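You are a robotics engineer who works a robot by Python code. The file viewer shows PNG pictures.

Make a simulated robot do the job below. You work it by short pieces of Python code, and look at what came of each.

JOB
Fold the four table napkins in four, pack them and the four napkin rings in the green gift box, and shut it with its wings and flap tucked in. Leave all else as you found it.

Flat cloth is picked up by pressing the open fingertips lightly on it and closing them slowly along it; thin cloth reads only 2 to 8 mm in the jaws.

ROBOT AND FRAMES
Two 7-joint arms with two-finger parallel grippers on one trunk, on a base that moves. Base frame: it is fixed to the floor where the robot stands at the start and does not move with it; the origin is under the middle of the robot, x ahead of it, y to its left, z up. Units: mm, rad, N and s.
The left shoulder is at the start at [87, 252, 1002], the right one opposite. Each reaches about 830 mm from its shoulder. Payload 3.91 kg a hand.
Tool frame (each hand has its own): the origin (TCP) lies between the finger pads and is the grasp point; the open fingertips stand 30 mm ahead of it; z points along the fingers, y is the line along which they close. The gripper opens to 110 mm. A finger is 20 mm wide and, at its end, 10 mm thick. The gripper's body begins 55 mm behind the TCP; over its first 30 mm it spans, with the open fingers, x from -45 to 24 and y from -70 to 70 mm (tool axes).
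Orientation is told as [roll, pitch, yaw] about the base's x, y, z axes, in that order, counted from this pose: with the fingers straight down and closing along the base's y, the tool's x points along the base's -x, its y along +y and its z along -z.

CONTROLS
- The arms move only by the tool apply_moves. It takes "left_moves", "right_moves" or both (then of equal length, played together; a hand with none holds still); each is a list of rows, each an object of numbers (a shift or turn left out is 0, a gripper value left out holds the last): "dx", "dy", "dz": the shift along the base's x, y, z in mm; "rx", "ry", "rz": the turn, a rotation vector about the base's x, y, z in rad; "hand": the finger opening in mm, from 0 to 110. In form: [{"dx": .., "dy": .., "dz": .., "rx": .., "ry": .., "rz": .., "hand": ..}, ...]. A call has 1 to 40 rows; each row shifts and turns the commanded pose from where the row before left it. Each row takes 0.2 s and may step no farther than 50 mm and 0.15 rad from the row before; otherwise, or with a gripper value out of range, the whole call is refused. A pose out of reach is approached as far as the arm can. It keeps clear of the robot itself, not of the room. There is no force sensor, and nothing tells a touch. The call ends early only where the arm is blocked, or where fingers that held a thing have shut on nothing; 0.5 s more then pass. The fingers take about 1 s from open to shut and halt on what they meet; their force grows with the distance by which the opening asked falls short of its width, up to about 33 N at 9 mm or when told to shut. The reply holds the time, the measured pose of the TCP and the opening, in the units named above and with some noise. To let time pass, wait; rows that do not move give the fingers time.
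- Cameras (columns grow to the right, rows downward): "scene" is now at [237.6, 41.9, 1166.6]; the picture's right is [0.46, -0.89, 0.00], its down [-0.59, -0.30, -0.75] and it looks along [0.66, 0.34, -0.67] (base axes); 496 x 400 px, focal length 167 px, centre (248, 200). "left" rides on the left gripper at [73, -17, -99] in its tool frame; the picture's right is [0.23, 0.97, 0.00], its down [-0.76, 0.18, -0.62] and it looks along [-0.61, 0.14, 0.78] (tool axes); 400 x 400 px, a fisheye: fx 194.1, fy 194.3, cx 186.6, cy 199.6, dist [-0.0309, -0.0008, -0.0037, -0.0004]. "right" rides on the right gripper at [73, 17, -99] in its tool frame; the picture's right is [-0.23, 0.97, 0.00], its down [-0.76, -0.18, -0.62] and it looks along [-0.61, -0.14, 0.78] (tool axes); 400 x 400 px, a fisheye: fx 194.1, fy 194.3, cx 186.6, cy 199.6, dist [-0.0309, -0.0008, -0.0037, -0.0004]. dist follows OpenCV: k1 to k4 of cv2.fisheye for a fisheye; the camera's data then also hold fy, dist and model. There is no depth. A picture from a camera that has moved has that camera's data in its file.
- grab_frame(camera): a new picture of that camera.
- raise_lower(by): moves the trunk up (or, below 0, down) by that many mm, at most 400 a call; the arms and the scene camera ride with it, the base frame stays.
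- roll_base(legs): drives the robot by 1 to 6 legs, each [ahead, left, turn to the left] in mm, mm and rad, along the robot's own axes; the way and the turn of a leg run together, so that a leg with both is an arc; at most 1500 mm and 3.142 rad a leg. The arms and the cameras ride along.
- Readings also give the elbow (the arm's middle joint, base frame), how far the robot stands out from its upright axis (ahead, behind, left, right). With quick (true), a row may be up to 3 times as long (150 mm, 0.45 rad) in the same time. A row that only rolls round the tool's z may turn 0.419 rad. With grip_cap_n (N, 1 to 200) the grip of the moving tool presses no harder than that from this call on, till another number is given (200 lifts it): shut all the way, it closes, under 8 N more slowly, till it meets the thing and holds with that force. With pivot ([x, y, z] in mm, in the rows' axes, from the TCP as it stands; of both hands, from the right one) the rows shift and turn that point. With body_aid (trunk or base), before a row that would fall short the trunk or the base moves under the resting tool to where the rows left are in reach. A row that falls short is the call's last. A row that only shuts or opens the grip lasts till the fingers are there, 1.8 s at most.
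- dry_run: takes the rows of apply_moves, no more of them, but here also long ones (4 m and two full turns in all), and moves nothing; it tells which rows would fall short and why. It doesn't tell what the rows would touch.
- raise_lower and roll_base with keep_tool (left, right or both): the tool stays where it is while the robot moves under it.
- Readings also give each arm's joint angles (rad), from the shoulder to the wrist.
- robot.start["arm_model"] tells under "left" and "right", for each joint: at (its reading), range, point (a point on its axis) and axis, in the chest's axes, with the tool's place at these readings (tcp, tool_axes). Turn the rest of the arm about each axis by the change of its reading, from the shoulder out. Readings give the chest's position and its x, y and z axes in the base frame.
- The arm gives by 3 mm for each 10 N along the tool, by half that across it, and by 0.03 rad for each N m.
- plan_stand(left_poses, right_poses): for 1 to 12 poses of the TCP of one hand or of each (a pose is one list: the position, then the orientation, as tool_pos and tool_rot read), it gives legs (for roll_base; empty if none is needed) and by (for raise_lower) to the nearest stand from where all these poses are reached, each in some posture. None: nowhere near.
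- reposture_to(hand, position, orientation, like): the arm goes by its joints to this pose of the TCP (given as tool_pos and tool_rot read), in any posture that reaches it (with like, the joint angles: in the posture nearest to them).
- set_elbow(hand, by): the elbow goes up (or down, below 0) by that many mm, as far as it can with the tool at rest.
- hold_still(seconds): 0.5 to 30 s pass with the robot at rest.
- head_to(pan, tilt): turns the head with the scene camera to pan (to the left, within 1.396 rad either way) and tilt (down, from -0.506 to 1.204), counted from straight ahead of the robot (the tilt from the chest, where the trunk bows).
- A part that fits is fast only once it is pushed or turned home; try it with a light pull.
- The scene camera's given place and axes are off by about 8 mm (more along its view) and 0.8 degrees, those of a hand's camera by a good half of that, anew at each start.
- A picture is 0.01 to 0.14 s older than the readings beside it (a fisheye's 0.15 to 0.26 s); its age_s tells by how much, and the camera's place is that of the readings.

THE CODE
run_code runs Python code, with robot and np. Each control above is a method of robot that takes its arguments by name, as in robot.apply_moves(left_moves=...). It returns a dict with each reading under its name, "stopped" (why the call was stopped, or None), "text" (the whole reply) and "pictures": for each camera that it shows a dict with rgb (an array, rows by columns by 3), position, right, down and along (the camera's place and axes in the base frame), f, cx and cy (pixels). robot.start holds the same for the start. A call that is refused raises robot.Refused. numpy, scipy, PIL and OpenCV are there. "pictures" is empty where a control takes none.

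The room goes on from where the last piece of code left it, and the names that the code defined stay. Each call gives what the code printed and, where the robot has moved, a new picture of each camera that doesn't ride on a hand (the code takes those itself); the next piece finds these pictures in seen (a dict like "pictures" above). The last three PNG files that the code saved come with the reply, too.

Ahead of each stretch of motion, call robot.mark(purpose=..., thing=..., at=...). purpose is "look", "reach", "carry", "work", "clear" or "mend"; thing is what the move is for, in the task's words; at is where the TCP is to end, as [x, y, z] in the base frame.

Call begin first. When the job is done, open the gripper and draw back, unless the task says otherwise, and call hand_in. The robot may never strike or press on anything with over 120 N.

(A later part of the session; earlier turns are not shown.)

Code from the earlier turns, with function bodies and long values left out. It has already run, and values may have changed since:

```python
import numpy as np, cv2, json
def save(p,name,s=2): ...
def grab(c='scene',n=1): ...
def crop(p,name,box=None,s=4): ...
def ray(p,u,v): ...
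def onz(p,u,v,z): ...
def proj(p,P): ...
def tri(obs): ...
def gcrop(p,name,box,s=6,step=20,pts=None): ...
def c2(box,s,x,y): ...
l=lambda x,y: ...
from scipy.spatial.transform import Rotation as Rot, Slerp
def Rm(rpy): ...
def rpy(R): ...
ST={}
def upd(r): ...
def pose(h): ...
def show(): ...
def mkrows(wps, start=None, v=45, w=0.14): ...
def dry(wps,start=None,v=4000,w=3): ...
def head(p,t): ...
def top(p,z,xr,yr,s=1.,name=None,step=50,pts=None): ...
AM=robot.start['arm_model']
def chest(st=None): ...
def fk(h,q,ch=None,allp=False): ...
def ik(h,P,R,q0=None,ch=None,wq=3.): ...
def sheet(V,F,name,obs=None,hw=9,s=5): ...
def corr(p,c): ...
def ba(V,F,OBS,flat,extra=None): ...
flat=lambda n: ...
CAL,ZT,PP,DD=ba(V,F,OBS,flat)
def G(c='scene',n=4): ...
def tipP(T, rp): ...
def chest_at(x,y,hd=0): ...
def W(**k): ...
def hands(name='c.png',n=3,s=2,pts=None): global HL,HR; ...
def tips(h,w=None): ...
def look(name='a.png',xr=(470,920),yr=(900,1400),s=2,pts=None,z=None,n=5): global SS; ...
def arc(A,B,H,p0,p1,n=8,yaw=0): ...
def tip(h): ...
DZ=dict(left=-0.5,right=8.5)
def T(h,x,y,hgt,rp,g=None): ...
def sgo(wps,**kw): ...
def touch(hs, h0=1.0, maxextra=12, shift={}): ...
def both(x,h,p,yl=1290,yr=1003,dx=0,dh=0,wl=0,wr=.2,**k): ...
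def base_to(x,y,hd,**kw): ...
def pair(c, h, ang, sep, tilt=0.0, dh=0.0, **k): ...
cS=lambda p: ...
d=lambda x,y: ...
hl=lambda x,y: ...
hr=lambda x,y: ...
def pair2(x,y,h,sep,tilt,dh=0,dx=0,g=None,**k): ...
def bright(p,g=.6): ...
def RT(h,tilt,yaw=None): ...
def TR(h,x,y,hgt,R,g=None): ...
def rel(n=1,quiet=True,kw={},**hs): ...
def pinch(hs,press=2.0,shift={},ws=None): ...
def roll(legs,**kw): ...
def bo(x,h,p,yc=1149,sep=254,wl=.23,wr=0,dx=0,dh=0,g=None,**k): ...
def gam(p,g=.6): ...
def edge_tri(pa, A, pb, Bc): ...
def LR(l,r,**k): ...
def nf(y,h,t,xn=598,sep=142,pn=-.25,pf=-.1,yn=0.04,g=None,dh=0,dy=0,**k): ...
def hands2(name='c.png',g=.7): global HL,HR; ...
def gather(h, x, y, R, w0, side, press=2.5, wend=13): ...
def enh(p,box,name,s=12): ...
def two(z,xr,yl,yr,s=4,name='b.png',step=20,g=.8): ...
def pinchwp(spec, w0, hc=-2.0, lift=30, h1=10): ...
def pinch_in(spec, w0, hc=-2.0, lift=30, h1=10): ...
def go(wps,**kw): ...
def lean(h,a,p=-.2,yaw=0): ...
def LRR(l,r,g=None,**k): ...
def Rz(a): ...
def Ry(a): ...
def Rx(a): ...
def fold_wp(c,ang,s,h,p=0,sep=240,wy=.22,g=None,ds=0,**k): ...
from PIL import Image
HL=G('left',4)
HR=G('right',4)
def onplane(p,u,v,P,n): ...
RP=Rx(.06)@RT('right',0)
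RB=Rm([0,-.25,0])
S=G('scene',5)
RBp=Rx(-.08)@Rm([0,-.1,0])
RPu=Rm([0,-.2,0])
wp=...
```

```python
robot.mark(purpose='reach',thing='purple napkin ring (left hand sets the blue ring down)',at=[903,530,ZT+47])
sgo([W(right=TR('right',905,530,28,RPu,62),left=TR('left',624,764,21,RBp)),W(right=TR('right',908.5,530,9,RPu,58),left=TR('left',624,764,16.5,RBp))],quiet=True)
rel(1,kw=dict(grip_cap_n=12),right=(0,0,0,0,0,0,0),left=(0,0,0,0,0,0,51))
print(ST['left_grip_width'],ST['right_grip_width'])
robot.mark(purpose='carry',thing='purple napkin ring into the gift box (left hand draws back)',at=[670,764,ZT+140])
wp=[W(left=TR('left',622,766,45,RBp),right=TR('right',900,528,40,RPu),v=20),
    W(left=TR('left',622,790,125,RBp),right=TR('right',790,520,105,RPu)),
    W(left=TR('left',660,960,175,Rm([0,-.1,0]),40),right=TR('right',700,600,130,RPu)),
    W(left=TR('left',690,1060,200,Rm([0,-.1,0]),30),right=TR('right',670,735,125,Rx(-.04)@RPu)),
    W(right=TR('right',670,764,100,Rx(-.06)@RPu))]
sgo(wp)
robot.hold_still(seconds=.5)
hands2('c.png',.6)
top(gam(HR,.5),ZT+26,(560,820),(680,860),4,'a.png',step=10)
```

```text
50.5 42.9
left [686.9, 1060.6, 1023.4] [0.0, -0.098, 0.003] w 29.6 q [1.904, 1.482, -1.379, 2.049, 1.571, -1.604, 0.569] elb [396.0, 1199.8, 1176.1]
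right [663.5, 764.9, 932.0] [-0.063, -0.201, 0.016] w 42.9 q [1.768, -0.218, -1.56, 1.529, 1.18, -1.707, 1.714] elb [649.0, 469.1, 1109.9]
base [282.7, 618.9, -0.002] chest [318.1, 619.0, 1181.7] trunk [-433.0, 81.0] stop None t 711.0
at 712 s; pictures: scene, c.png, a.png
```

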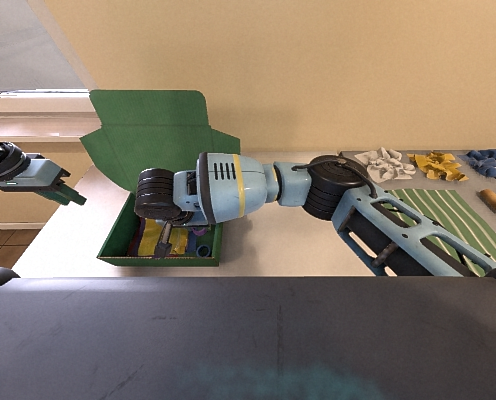

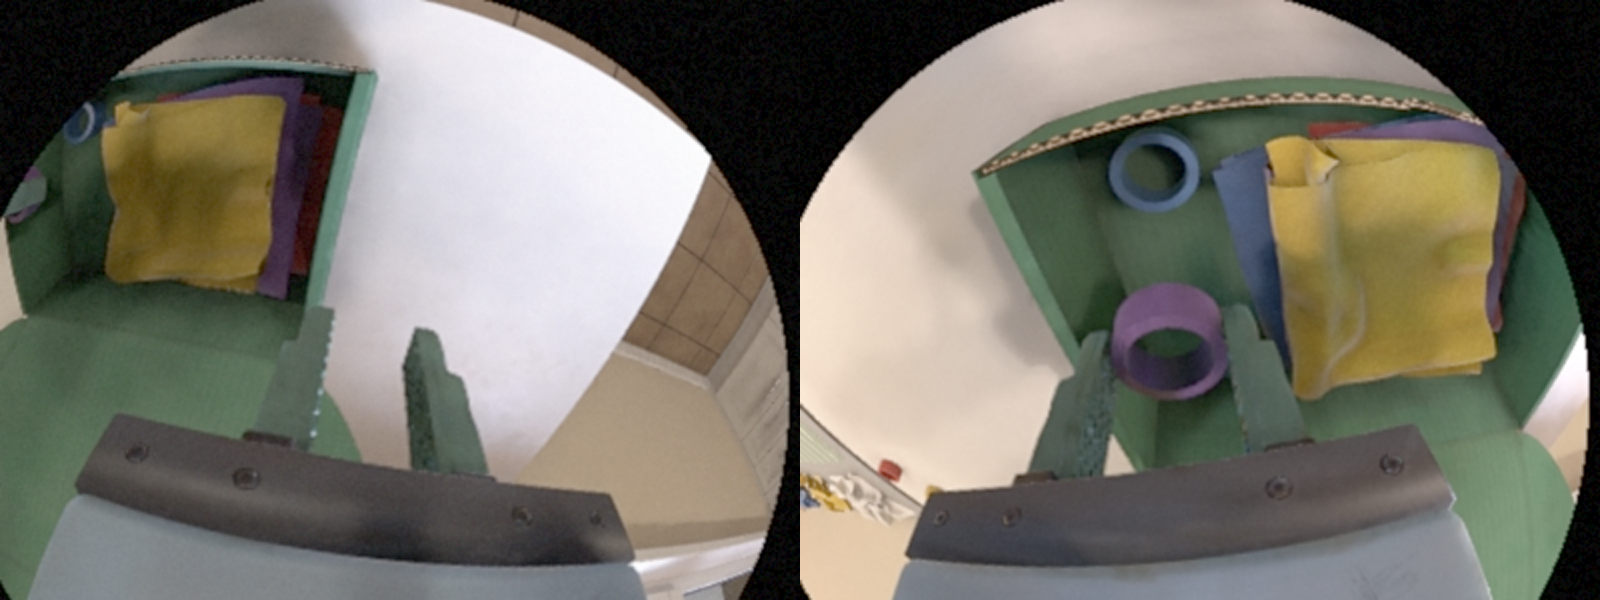

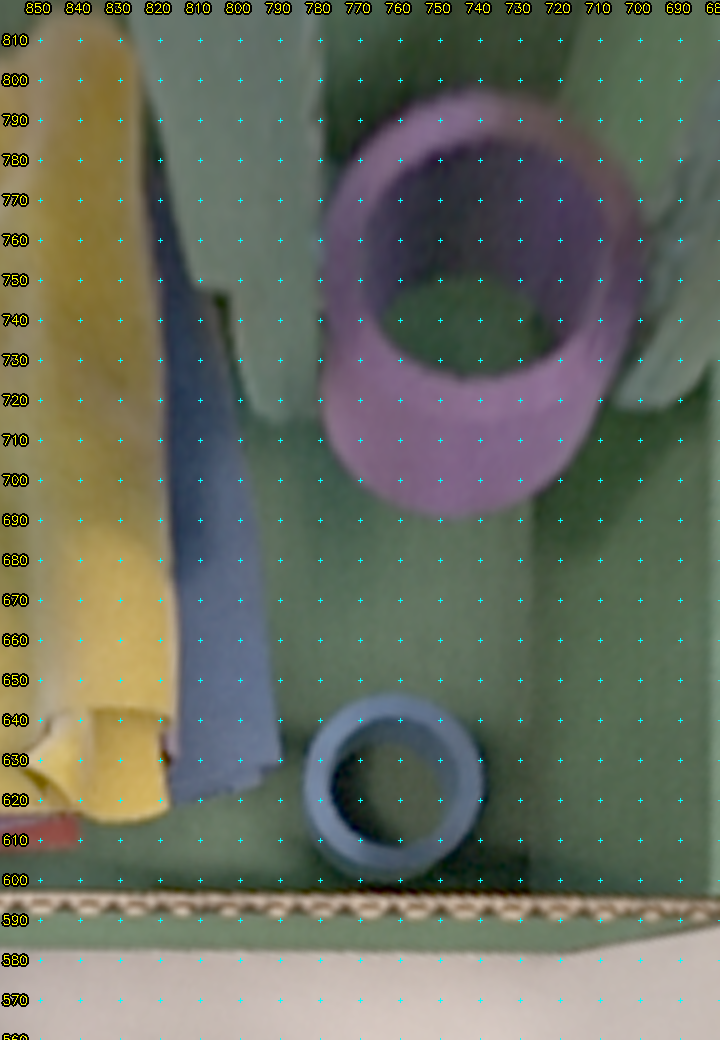

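```python
RQ=Rx(-.06)@RPu
sgo([W(right=TR('right',675,764,45,RQ)),W(right=TR('right',675,764,17,RQ),v=18)],quiet=True)
rel(1,right=(0,0,0,0,0,0,51))
robot.mark(purpose='reach',thing='red napkin ring',at=[895,236,ZT+92])
wp=[W(right=TR('right',670,765,50,RQ),v=25),W(right=TR('right',668,755,120,RQ)),W(right=TR('right',720,580,125,RPu,60)),
    W(right=TR('right',860,300,90,RPu,68)),W(right=TR('right',897,237,55,RPu,68))]
sgo(wp)
robot.hold_still(seconds=.5)
hands2('c.png',.6)
top(HR,ZT+23,(860,1050),(180,330),5,'a.png',step=10)
```

```text
left [687.0, 1059.6, 1023.6] [0.0, -0.098, 0.003] w 29.6 q [1.908, 1.48, -1.375, 2.051, 1.573, -1.607, 0.572] elb [395.9, 1199.8, 1175.0]
right [889.9, 235.8, 886.5] [0.005, -0.201, 0.002] w 68.0 q [1.693, 0.878, -1.428, 1.328, 1.33, -1.276, 0.463] elb [565.2, 130.2, 1112.0]
base [282.8, 618.9, -0.002] chest [318.5, 619.0, 1180.8] trunk [-433.0, 81.0] stop None t 717.4
at 718 s; pictures: scene, c.png, a.png
```

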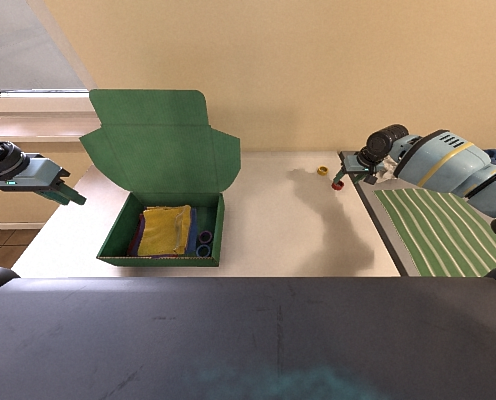

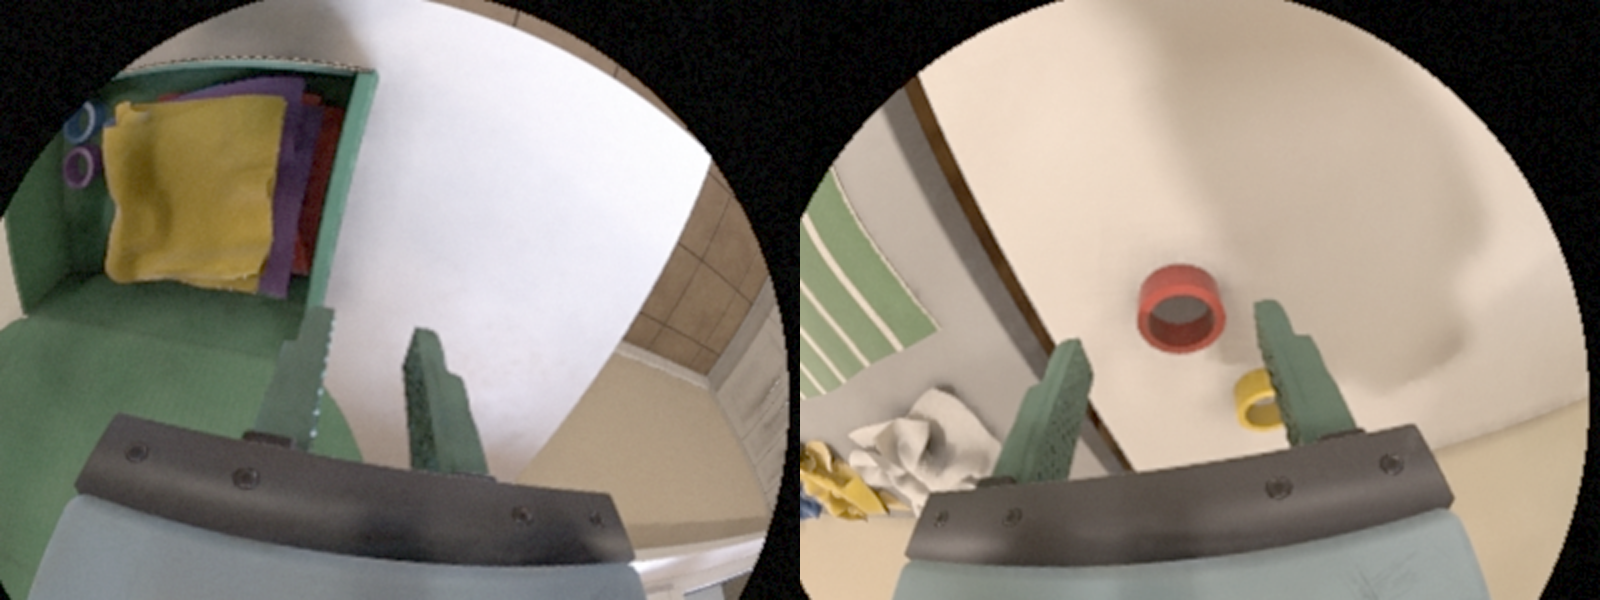

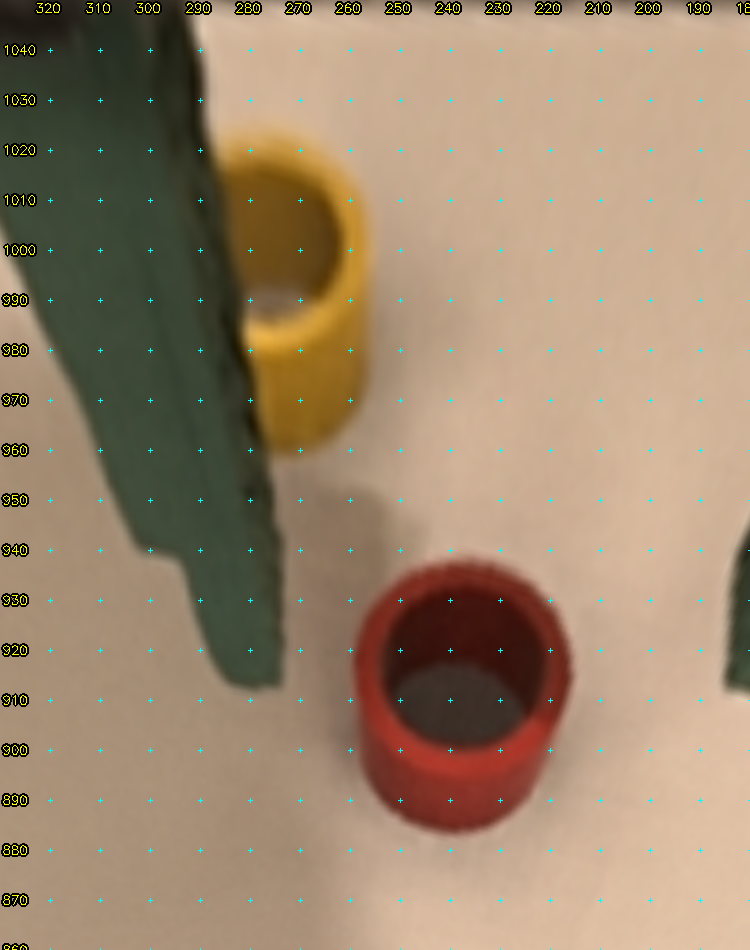

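```python
robot.mark(purpose='reach',thing='red napkin ring',at=[912,238,ZT+47])
sgo([W(right=TR('right',914,237.5,28,RPu,62)),W(right=TR('right',917.5,237.5,9,RPu,58))],quiet=True)
rel(1,right=(0,0,0,0,0,0,0))
print(ST['right_grip_width'])
robot.mark(purpose='carry',thing='red napkin ring into the gift box',at=[717,765,ZT+55])
wp=[W(right=TR('right',908,245,42,RPu),v=25),W(right=TR('right',830,420,100,RPu)),W(right=TR('right',740,610,128,RPu)),
    W(right=TR('right',720,735,122,Rx(-.04)@RPu)),W(right=TR('right',718,764,92,RQ))]
sgo(wp)
robot.hold_still(seconds=.5)
hands2('c.png',.6)
top(gam(HR,.5),ZT+26,(580,820),(680,860),4,'a.png',step=10)
```

```text
42.9
left [687.1, 1059.6, 1023.6] [0.0, -0.098, 0.002] w 29.6 q [1.906, 1.48, -1.377, 2.051, 1.573, -1.606, 0.572] elb [395.9, 1199.8, 1175.0]
right [711.2, 765.0, 923.7] [-0.063, -0.196, 0.009] w 42.9 q [1.775, -0.22, -1.562, 1.367, 1.178, -1.646, 1.574] elb [648.9, 469.1, 1111.9]
base [282.8, 619.0, -0.002] chest [318.4, 618.9, 1181.5] trunk [-433.0, 81.0] stop None t 724.1
at 725 s; pictures: scene, c.png, a.png
```

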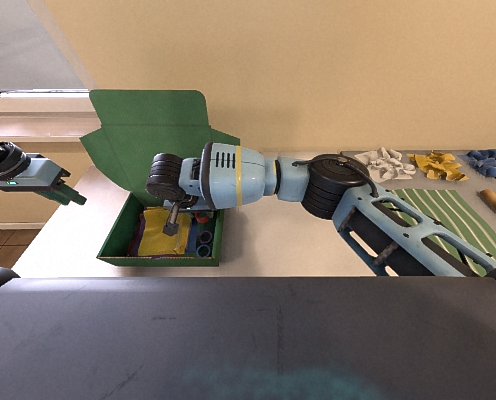

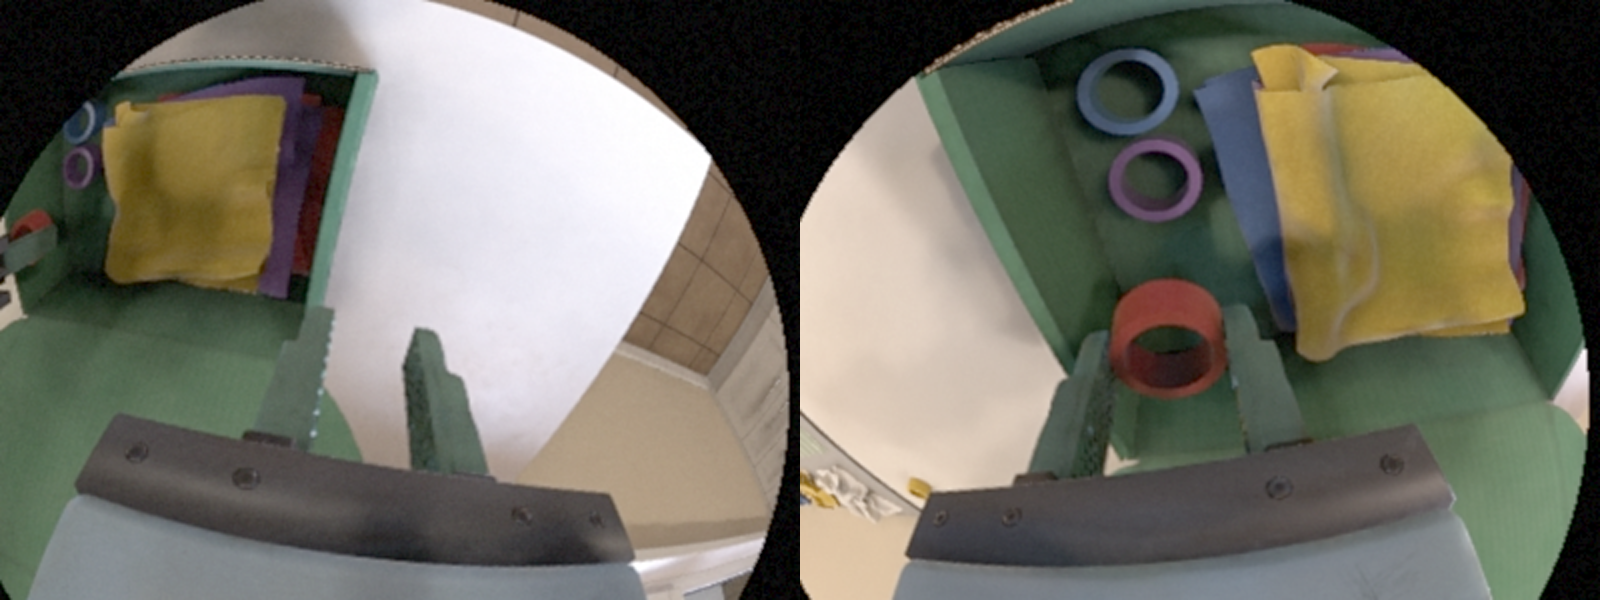

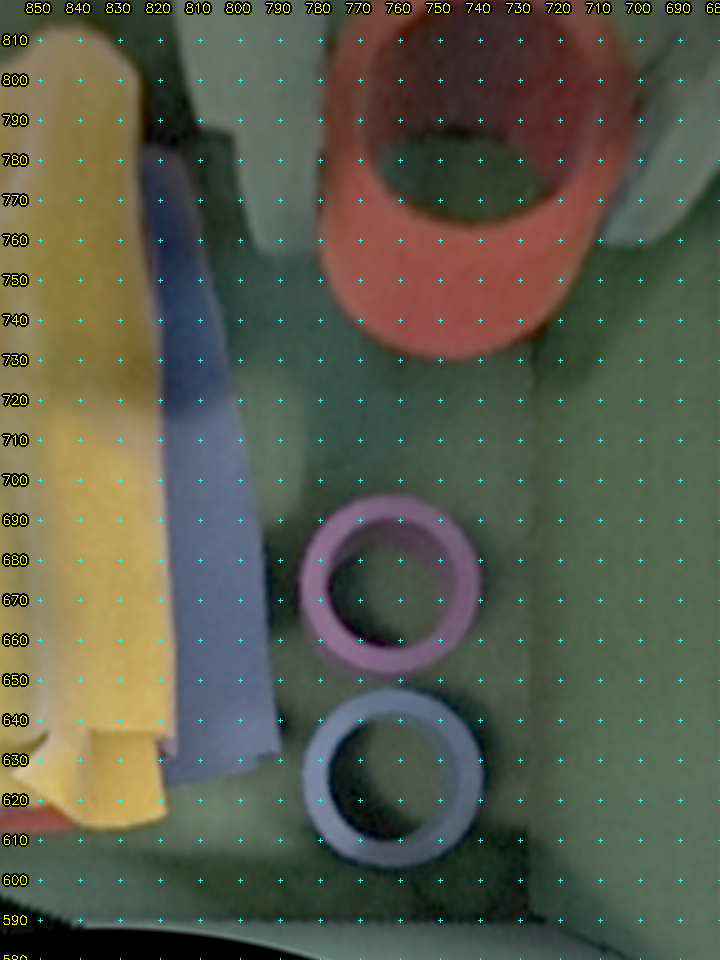

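```python
sgo([W(right=TR('right',724,765,45,RQ)),W(right=TR('right',724,765,17,RQ),v=18)],quiet=True)
rel(1,right=(0,0,0,0,0,0,51))
RG=Rm([0,-.35,0])
robot.mark(purpose='reach',thing='gold napkin ring',at=[992,278,ZT+45])
wp=[W(right=TR('right',719,766,50,RQ),v=25),W(right=TR('right',715,755,120,RQ)),W(right=TR('right',750,580,125,RPu,60)),
    W(right=TR('right',930,330,85,RG,68)),W(right=TR('right',985,278,48,RG,68))]
sgo(wp)
robot.hold_still(seconds=.5)
hands2('c.png',.6)
top(HR,ZT+23,(940,1060),(210,350),5,'a.png',step=10)
```

```text
left [686.7, 1059.8, 1023.5] [0.0, -0.098, 0.003] w 29.6 q [1.908, 1.48, -1.377, 2.051, 1.573, -1.607, 0.572] elb [395.9, 1199.8, 1175.0]
right [973.9, 277.3, 878.2] [-0.002, -0.346, 0.002] w 68.0 q [1.71, 0.627, -1.436, 0.995, 1.269, -1.119, 0.405] elb [615.2, 196.1, 1102.0]
base [282.7, 618.9, -0.002] chest [318.5, 619.1, 1181.0] trunk [-433.0, 81.0] stop None t 730.5
at 731 s; pictures: scene, c.png, a.png
```

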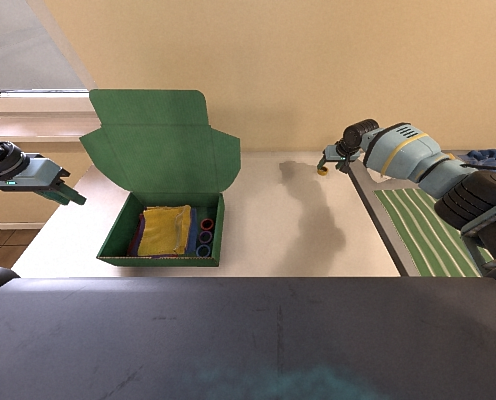

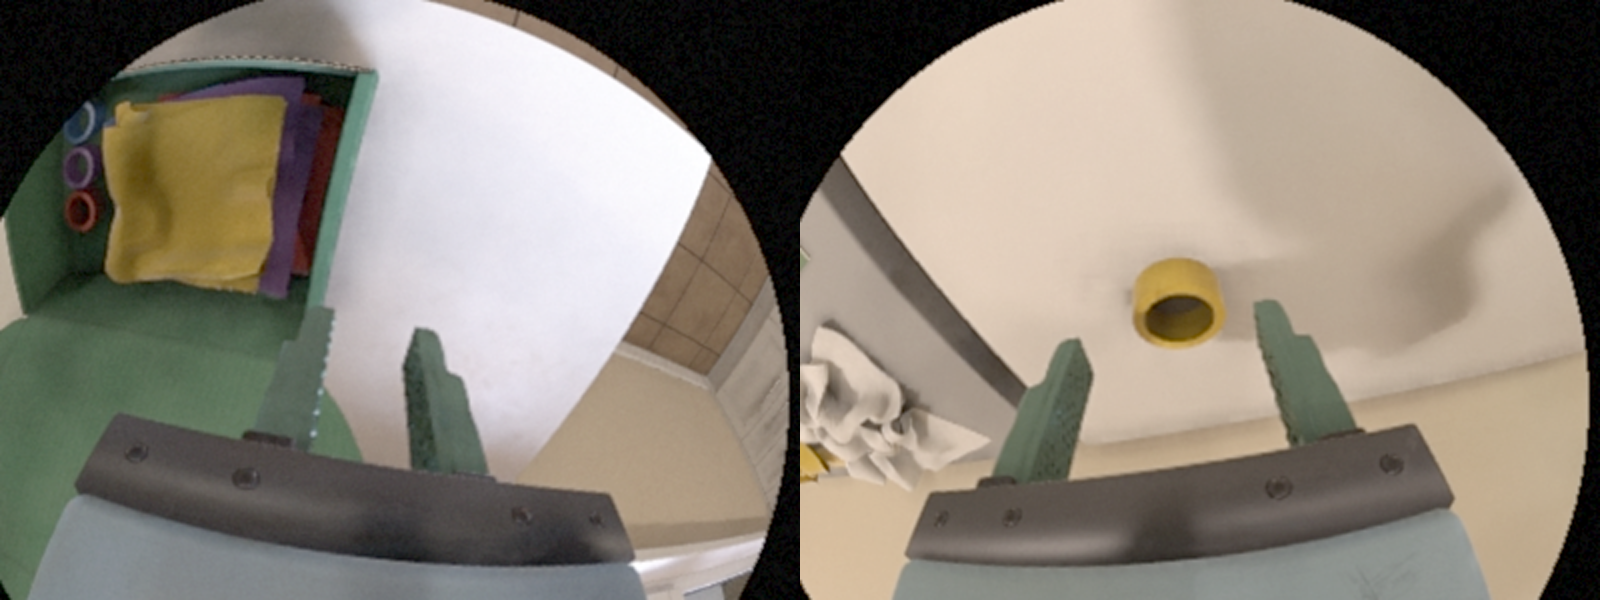

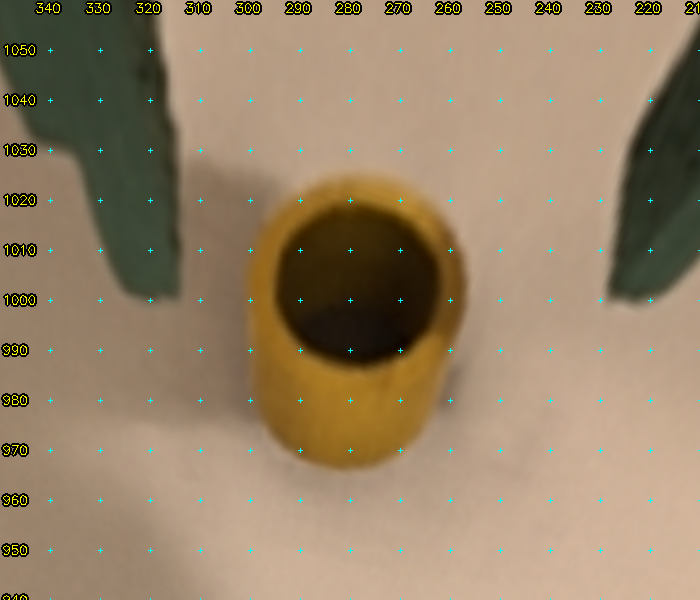

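```python
robot.mark(purpose='reach',thing='gold napkin ring',at=[995,279,ZT+46])
sgo([W(right=TR('right',997,278.5,28,RG,62)),W(right=TR('right',1005,278.5,9.5,RG,58))],quiet=True)
rel(1,right=(0,0,0,0,0,0,0))
print(ST['right_grip_width'])
RQ2=Rx(-.06)@Rm([0,-.24,0])
robot.mark(purpose='carry',thing='gold napkin ring into the gift box',at=[766,766,ZT+55])
wp=[W(right=TR('right',992,285,42,RG),v=25),W(right=TR('right',870,430,100,RG)),W(right=TR('right',770,580,128,Rm([0,-.28,0]))),
    W(right=TR('right',755,735,122,RQ2)),W(right=TR('right',765,766,80,RQ2))]
sgo(wp)
robot.hold_still(seconds=.5)
hands2('c.png',.6)
top(gam(HR,.5),ZT+26,(600,840),(680,860),4,'a.png',step=10)
```

```text
42.6
left [686.9, 1059.9, 1023.5] [0.0, -0.098, 0.002] w 29.6 q [1.908, 1.48, -1.375, 2.051, 1.573, -1.607, 0.572] elb [395.9, 1199.8, 1175.0]
right [757.4, 767.5, 911.0] [-0.065, -0.238, 0.011] w 42.6 q [1.763, -0.248, -1.56, 1.197, 1.115, -1.585, 1.443] elb [644.9, 478.0, 1106.9]
base [282.7, 619.0, -0.002] chest [318.7, 619.2, 1180.9] trunk [-433.0, 81.0] stop None t 738.2
at 739 s; pictures: scene, c.png, a.png
```

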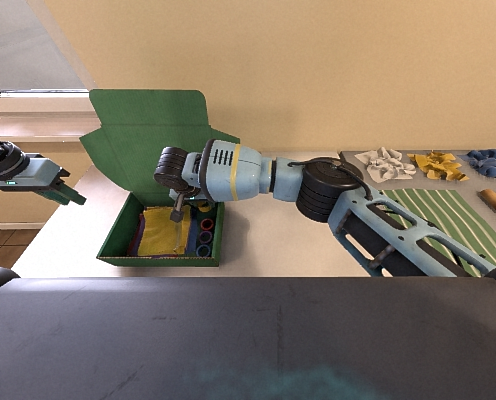

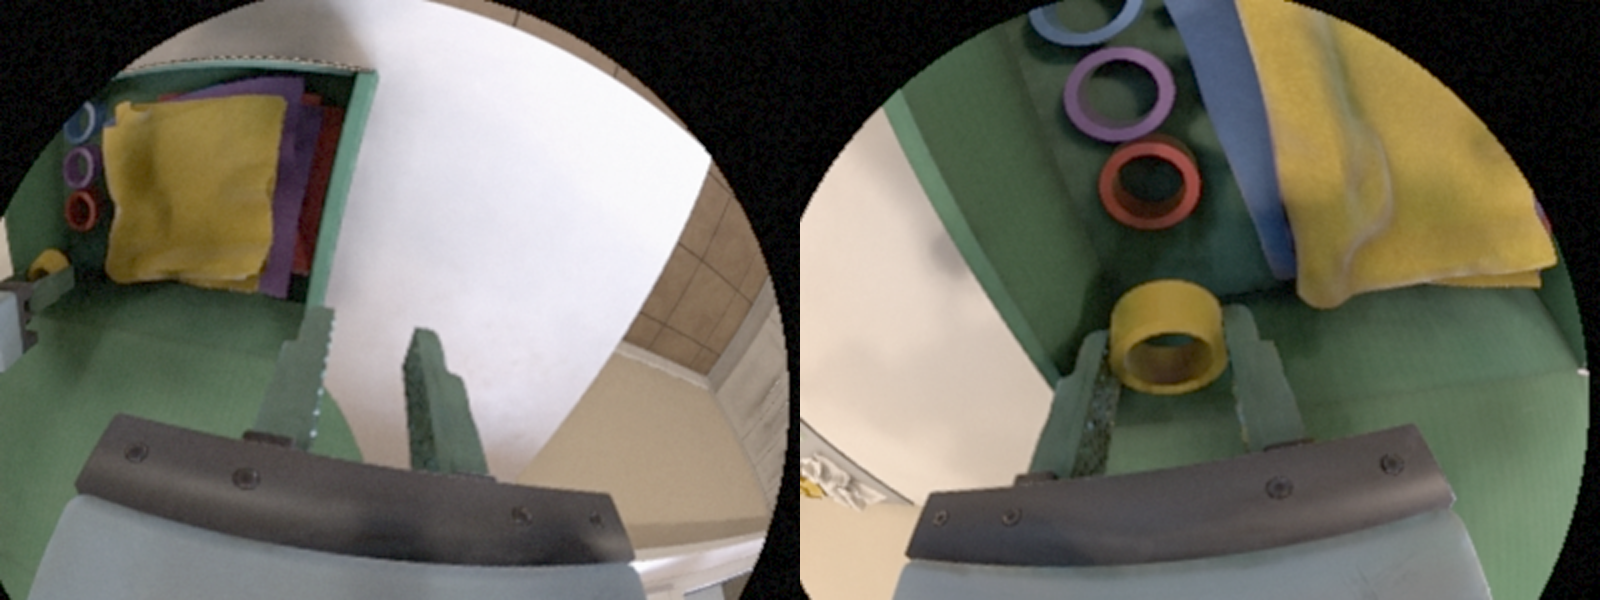

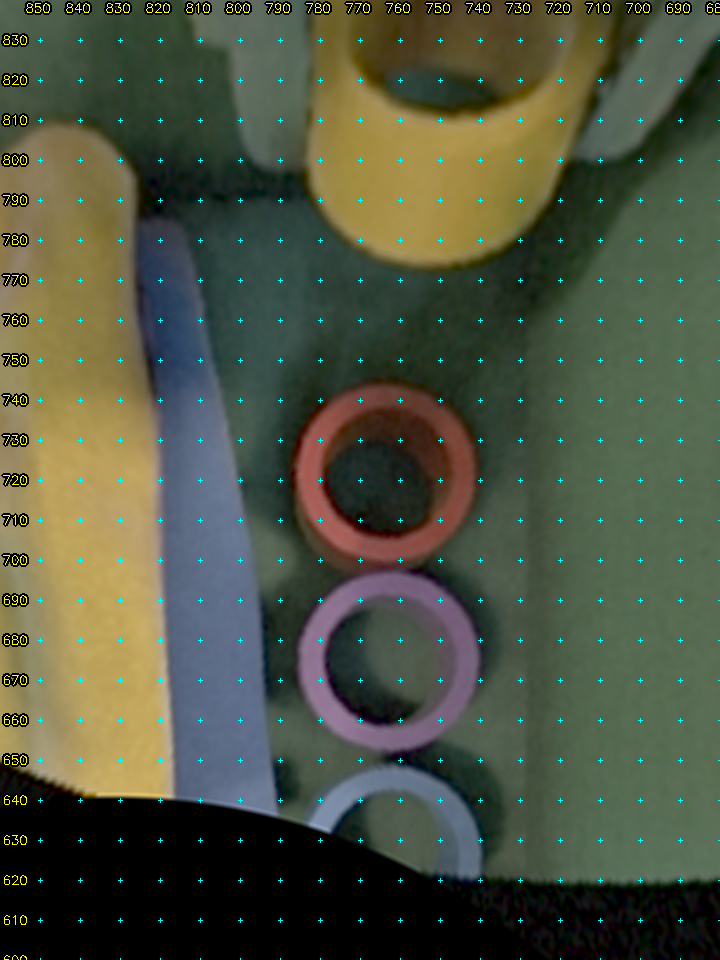

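```python
sgo([W(right=TR('right',773,766,45,RQ2)),W(right=TR('right',774,766,18,RQ2),v=18)],quiet=True)
rel(1,right=(0,0,0,0,0,0,51))
robot.mark(purpose='clear',thing='gold napkin ring',at=[735,740,ZT+175])
sgo([W(right=TR('right',767,767,50,RQ2),v=25),W(right=TR('right',745,755,135,RQ2))])
robot.hold_still(seconds=.5)
hands2('c.png',.6)
S=G('scene',6)
gcrop(gam(S,.8),'a.png',(60,75,260,275),s=6,step=10)
```

```text
left [687.1, 1060.0, 1023.1] [0.0, -0.096, 0.003] w 29.6 q [1.904, 1.48, -1.379, 2.051, 1.571, -1.604, 0.571] elb [395.9, 1200.1, 1175.8]
right [737.5, 756.1, 965.9] [-0.061, -0.239, 0.011] w 51.3 q [1.838, -0.195, -1.497, 1.36, 1.18, -1.691, 1.52] elb [655.2, 460.9, 1133.0]
base [282.7, 618.9, -0.002] chest [318.2, 619.2, 1181.6] trunk [-433.0, 81.0] stop None t 741.6
at 742 s; pictures: scene, c.png, a.png
```

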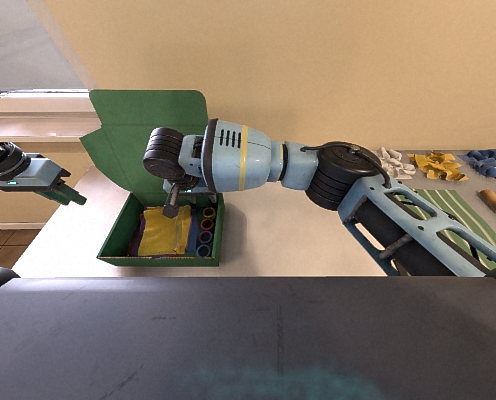

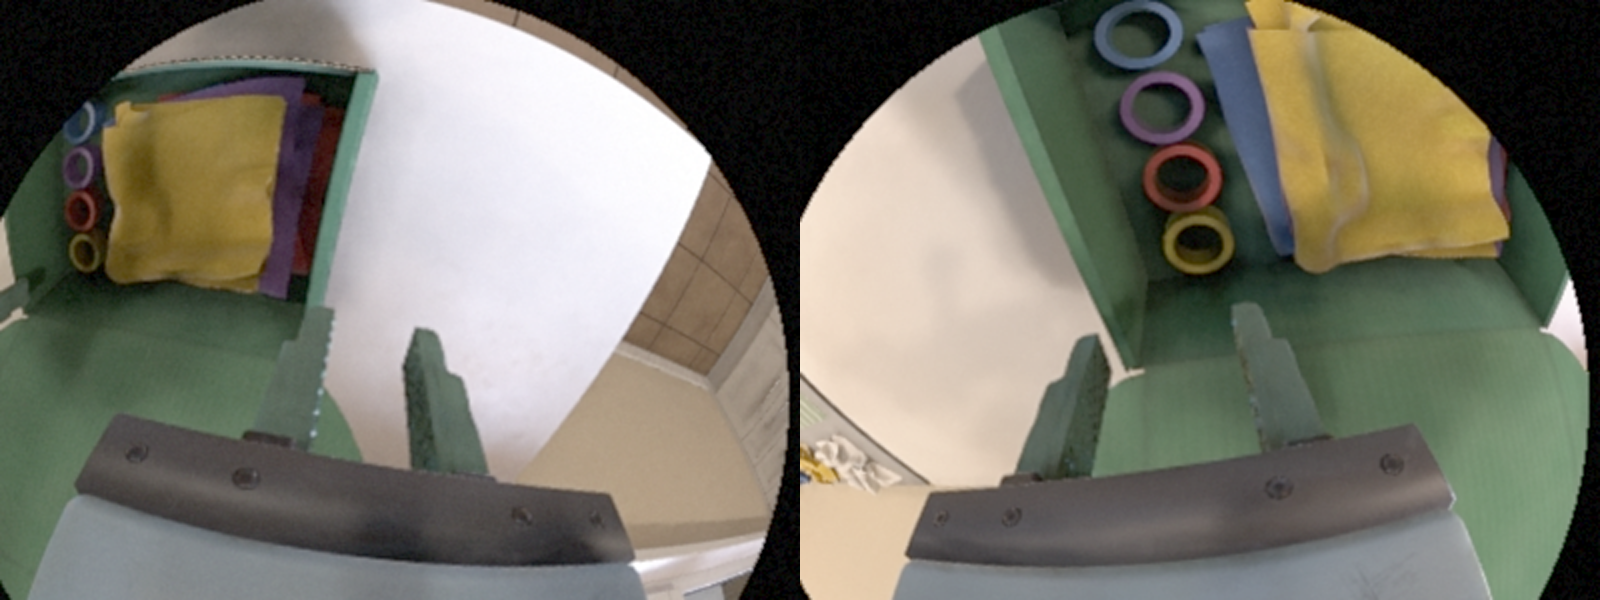

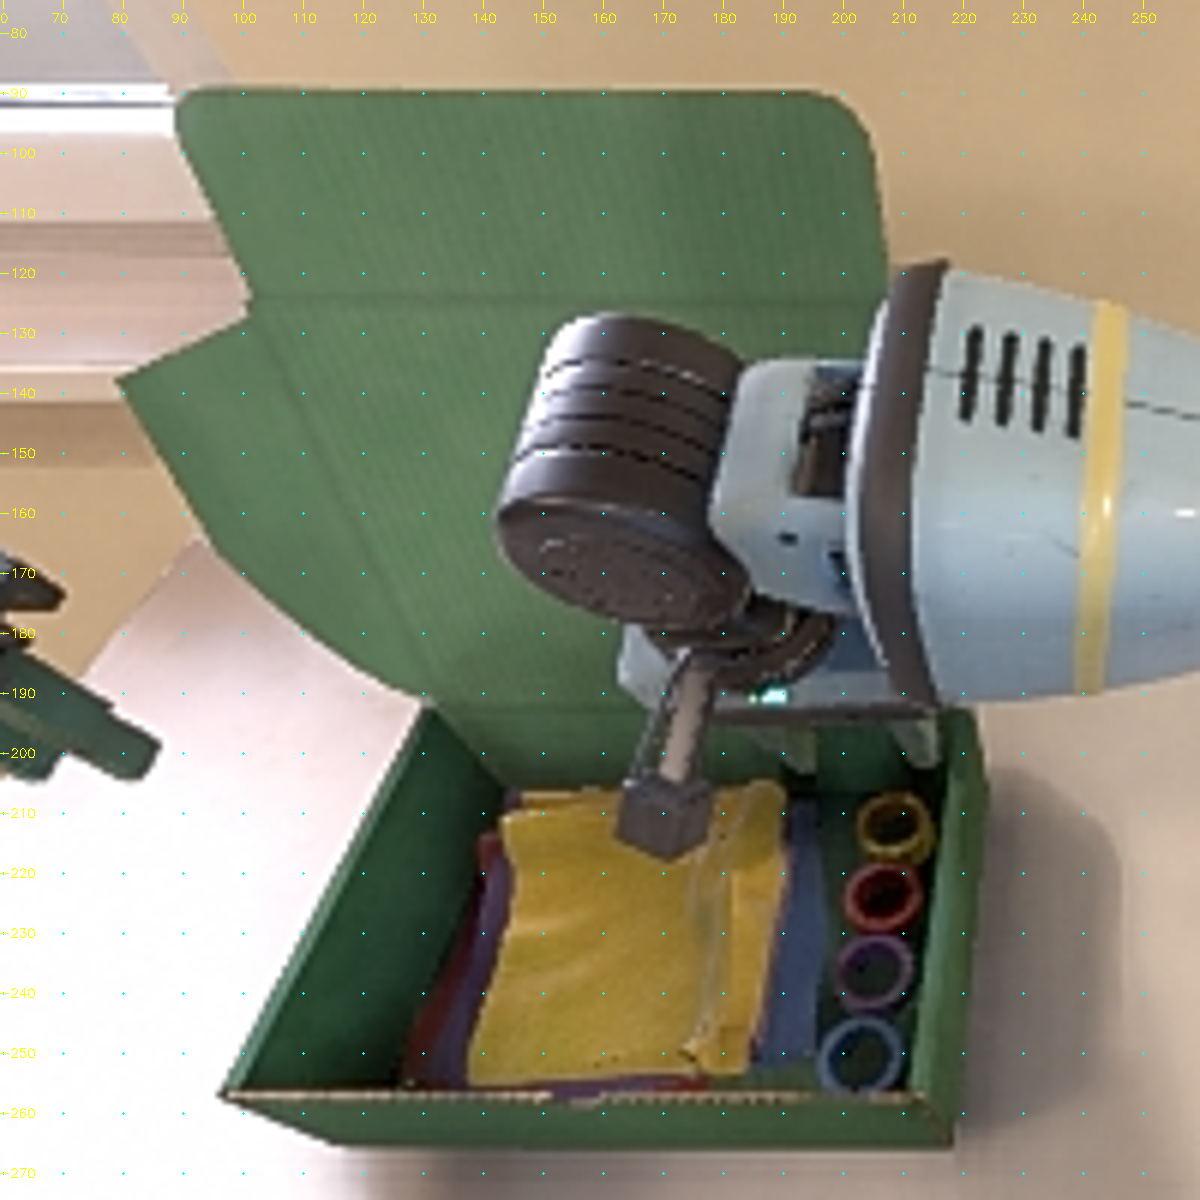

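```python
for nm,uv in [('hingeL',(132.5,192.5)),('creaseL',(102,124.3)),('flaptopL',(86,89.7)),('wingcrease',(116,157)),('wingroot',(103,127))]:
    print(nm,np.round(onplane(S,*uv,[0,1019,0],[0,1,0])-[0,0,ZT],1))
for nm,uv in [('frontL',(96,257)),('frontR',(213.5,257.5)),('hingeL',(132.5,192.5))]: print(nm,np.round(onz(S,*uv,ZT+90),1))
for nm,uv in [('botL',(115,265.5)),('botR',(218,265.8))]: print(nm,np.round(onz(S,*uv,ZT),1))
# rim height by triangulation of the front-left corner
print(tri([(S,96,257),(HL,188,35.5)]))
print(tri([(S,129.5,191.5),(HL,162,154)]))
print(np.round(AM['right']['range'],2),np.round(AM['left']['range'],2))
```

```text
hingeL [ 803.3 1019.    91.1]
creaseL [ 879.5 1019.   294.9]
flaptopL [ 905.6 1019.   369.2]
wingcrease [ 845.5 1019.   210.6]
wingroot [ 876.5 1019.   288.8]
frontL [ 583.2 1029.2  885.1]
frontR [581.6 713.1 885.1]
hingeL [ 804.2 1020.   885.1]
botL [ 584.1 1036.5  795.1]
botR [582.9 713.9 795.1]
(array([ 584.10690251, 1031.43259181,  882.61468838]), [array([ 0., -0.]), array([ 0.1, -0.1])])
(array([ 781.46455175, 1029.11169489,  879.93333413]), [array([-1.5,  7.2]), array([-5.8, 15.3])])
[[-1.15  2.97]
 [-0.4   2.57]
 [-2.57  2.57]
 [ 0.03  2.51]
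 [-2.86  2.86]
 [-2.01  2.01]
 [-3.    3.  ]] [[-1.15  2.97]
 [-0.4   2.57]
 [-2.57  2.57]
 [ 0.03  2.51]
 [-2.86  2.86]
 [-2.01  2.01]
 [-3.    3.  ]]
at 742 s; pictures: none, as the robot has not moved
```

```python
BX=dict(hx=804.,hz=ZT+90,yc=871.5,hw=148.,L=218.,F=78.,yaw=-.004)
def Rb(): return Rz(BX['yaw'])
def H0(): return np.array([BX['hx'],BX['yc'],BX['hz']])
def uv_(al):
    a=np.radians(al); return Rb()@np.array([-np.cos(a),0,np.sin(a)]),Rb()@np.array([-np.sin(a),0,-np.cos(a)])
def Yb(): return Rb()@np.array([0,1.,0])
WING=np.array([(8,0),(20,21),(41,44),(68,63),(101,76),(185,81),(212,0)],float)
def wingpt(sg,al,ph,s,d):
    u,n=uv_(al); p=np.radians(ph); w=np.cos(p)*sg*Yb()+np.sin(p)*n
    return H0()+sg*BX['hw']*Yb()+s*u+d*w
def flappt(al,pf,y,d):
    u,n=uv_(al); f,_=uv_(al-pf); return H0()+BX['L']*u+y*Yb()+d*f
def boxlines(al,pf,pl,pr):
    u,n=uv_(al); Y=Yb(); hw=BX['hw']; X=Rb()@np.array([1.,0,0])
    ls=[[H0()-hw*Y,H0()-hw*Y+BX['L']*u,H0()+hw*Y+BX['L']*u,H0()+hw*Y,H0()-hw*Y]]
    ls.append([flappt(al,pf,-hw,0),flappt(al,pf,-hw,BX['F']),flappt(al,pf,hw,BX['F']),flappt(al,pf,hw,0)])
    for sg,ph in((1,pl),(-1,pr)): ls.append([wingpt(sg,al,ph,s,d) for s,d in WING])
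    ls.append([H0()-159*Y,H0()-159*Y-220*X,H0()+159*Y-220*X,H0()+159*Y])
    return ls
def overlay(p,name,box,s,ang,g=.8,step=20):
    gcrop(gam(p,g),name,box,s=s,step=step); im=np.array(Image.open(name).convert('RGB'))
    for l in boxlines(*ang):
        pts=np.vstack([np.linspace(l[i],l[i+1],12) for i in range(len(l)-1)]); q=proj(p,pts); q=q[np.isfinite(q).all(1)]
        cv2.polylines(im,[np.int32((q-[box[0]-.5,box[1]-.5])*s)],False,(255,60,60),1)
    Image.fromarray(im).save(name)
def flapfork(h,al,pf,be=15,d=50,ins=28,cam=1,back=0,g=None):
    sg=1 if h=='left' else -1; f,_=uv_(al-pf); b=np.radians(be)
    z=-np.cos(b)*sg*Yb()-np.sin(b)*f; x=cam*(np.cos(b)*f-np.sin(b)*sg*Yb()); R=np.column_stack([x,np.cross(z,x),z])
    t=flappt(al,pf,sg*(BX['hw']-ins),d)-back*z+[0,0,DZ[h]]
    return (t-30*z,R,g)
overlay(S,'a.png',(60,75,260,275),6,(110.5,0,0,0))
for cam in(1,-1):
    q=None
    for al,pf in[(110,0),(108,20),(105,45),(100,70),(95,95),(92,120),(90,140)]:
        P,R,_=flapfork('right',al,pf,cam=cam)
        if q is None:
            best=min([ik('right',P,R,q0=[1.8,.1,-1.5,1.,a5,a6,a7]) for a5 in(-1,0,1) for a6 in(-1,) for a7 in(-2,0,2)],key=lambda t:t[1]); q=best[0]
        q,e=ik('right',P,R,q0=q); print(cam,al,pf,np.round(P),np.round(q,2),round(e,1))
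```

```text
1 110 0 [ 898.  722. 1153.] [ 1.74  0.05 -0.91  0.9   2.07 -1.13  2.44] 0.0
1 108 20 [ 869.  722. 1159.] [ 1.69  0.17 -0.95  1.23  1.94 -0.95  2.31] 0.0
1 105 45 [ 831.  722. 1154.] [ 1.62  0.28 -1.    1.55  1.7  -0.74  2.13] 0.0
1 100 70 [ 791.  723. 1137.] [ 1.5   0.34 -1.02  1.8   1.36 -0.58  1.92] 0.0
1 95 95 [ 765.  723. 1111.] [ 1.41  0.4  -1.11  1.91  1.12 -0.35  1.58] 0.0
1 92 120 [ 760.  723. 1084.] [ 1.5   0.45 -1.35  1.86  0.9   0.    1.35] 0.0
1 90 140 [ 766.  723. 1067.] [ 1.53  0.44 -1.45  1.75  0.68  0.23  1.21] 0.0
-1 110 0 [ 898.  722. 1153.] [ 1.71  0.02 -0.81  0.9   1.97 -1.18 -0.68] 0.0
-1 108 20 [ 869.  722. 1159.] [ 1.64  0.12 -0.84  1.23  1.82 -1.02 -0.81] 0.0
-1 105 45 [ 831.  722. 1154.] [ 1.55  0.23 -0.89  1.55  1.61 -0.83 -1.  ] 0.0
-1 100 70 [ 791.  723. 1137.] [ 1.46  0.32 -0.97  1.8   1.34 -0.62 -1.24] 0.0
-1 95 95 [ 765.  723. 1111.] [ 1.4   0.39 -1.1   1.91  1.12 -0.36 -1.57] 0.0
-1 92 120 [ 760.  723. 1084.] [ 1.49  0.45 -1.35  1.86  0.84  0.   -1.72] 0.0
-1 90 140 [ 766.  723. 1067.] [ 1.49  0.44 -1.41  1.75  0.54  0.21 -1.81] 0.0
at 742 s; pictures: a.png
```

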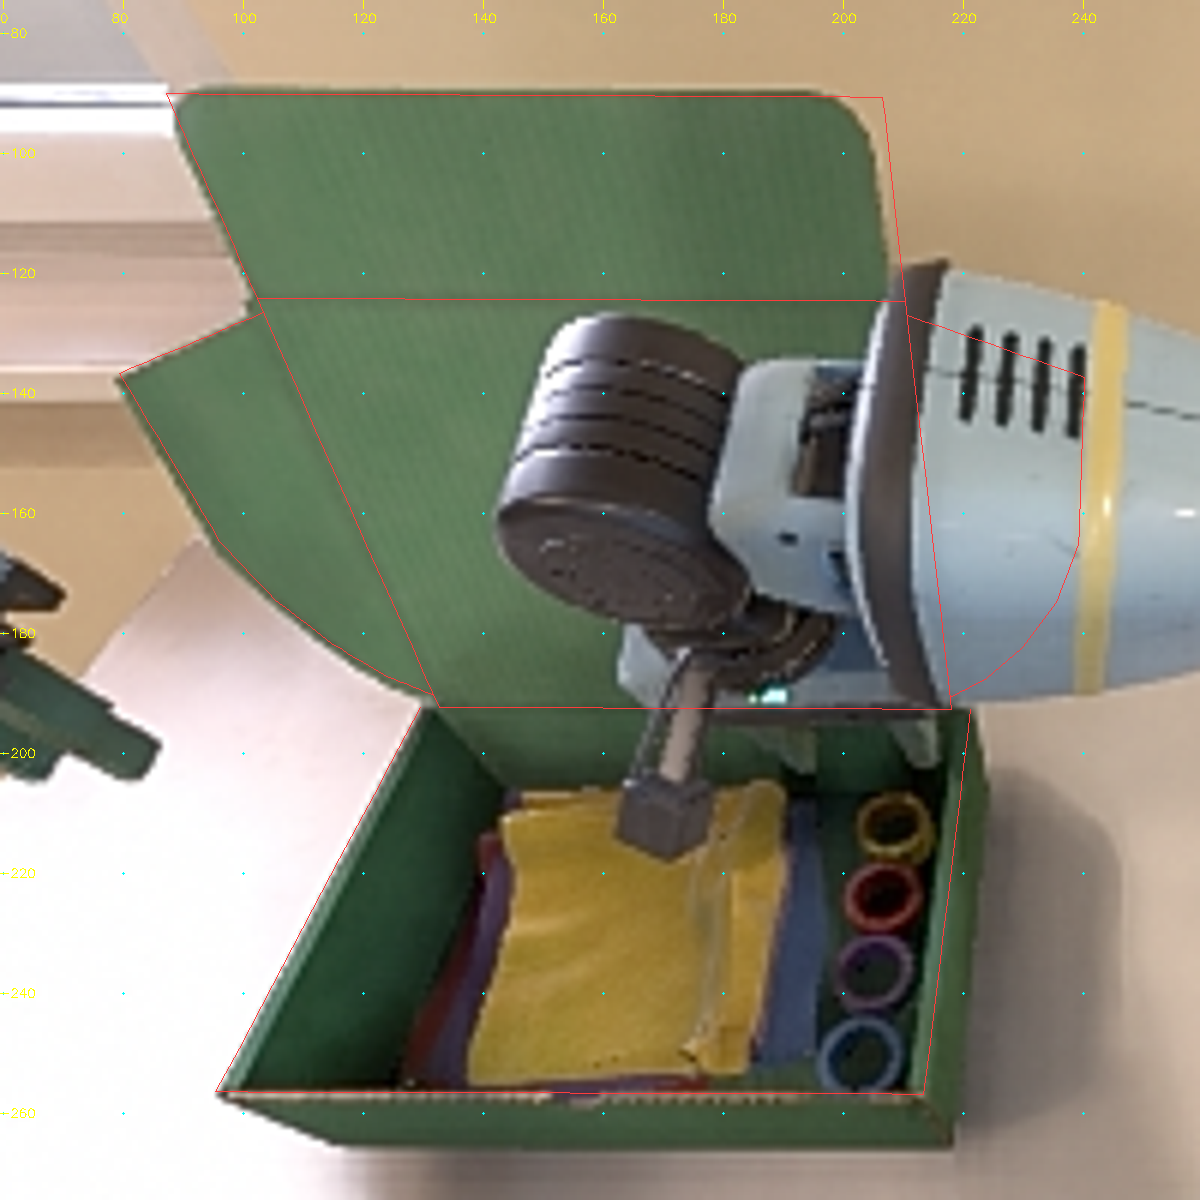

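```python
BE=24
A0=flapfork('right',110.5,0,be=BE,back=62,g=44)
from scipy.spatial.transform import Slerp
def slerp(Ra,Rb_,t): return Slerp([0,1],Rot.from_matrix([Ra,Rb_]))(t).as_matrix()
Rn=pose('right')[1]
wp=[W(right=TR('right',745,690,215,slerp(Rn,A0[1],.3),48)),W(right=TR('right',790,655,320,slerp(Rn,A0[1],.65),44)),
    W(right=(A0[0]+[-25,-10,5],slerp(Rn,A0[1],.95),44)),W(right=A0)]
fold=[W(right=flapfork('right',al,pf,be=BE)) for al,pf in[(110.5,0),(108,20),(105,45),(100,70),(95,95),(92,120),(90,135)]]
print(dry(wp+fold))
robot.mark(purpose='reach',thing="gift box's front flap",at=[float(x) for x in A0[0]])
sgo(wp)
robot.hold_still(seconds=.5)
HR=G('right',4); S=G('scene',5)
overlay(HR,'a.png',(0,0,400,330),3,(110.5,0,0,0),g=.7)
overlay(S,'b.png',(60,55,280,275),5,(110.5,0,0,0))
```

```text
every row is in reach
left [687.2, 1059.9, 1023.7] [0.0, -0.098, 0.003] w 29.6 q [1.909, 1.48, -1.375, 2.051, 1.574, -1.607, 0.572] elb [396.0, 1199.8, 1174.9]
right [909.5, 666.4, 1177.5] [-0.747, 1.025, -2.243] w 45.2 q [1.843, 0.052, -0.787, 0.757, 1.941, -1.421, 2.464] elb [671.0, 371.1, 1150.0]
base [282.8, 619.0, -0.002] chest [318.8, 619.5, 1180.3] trunk [-433.0, 81.0] stop None t 745.9
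at 746 s; pictures: scene, a.png, b.png
```

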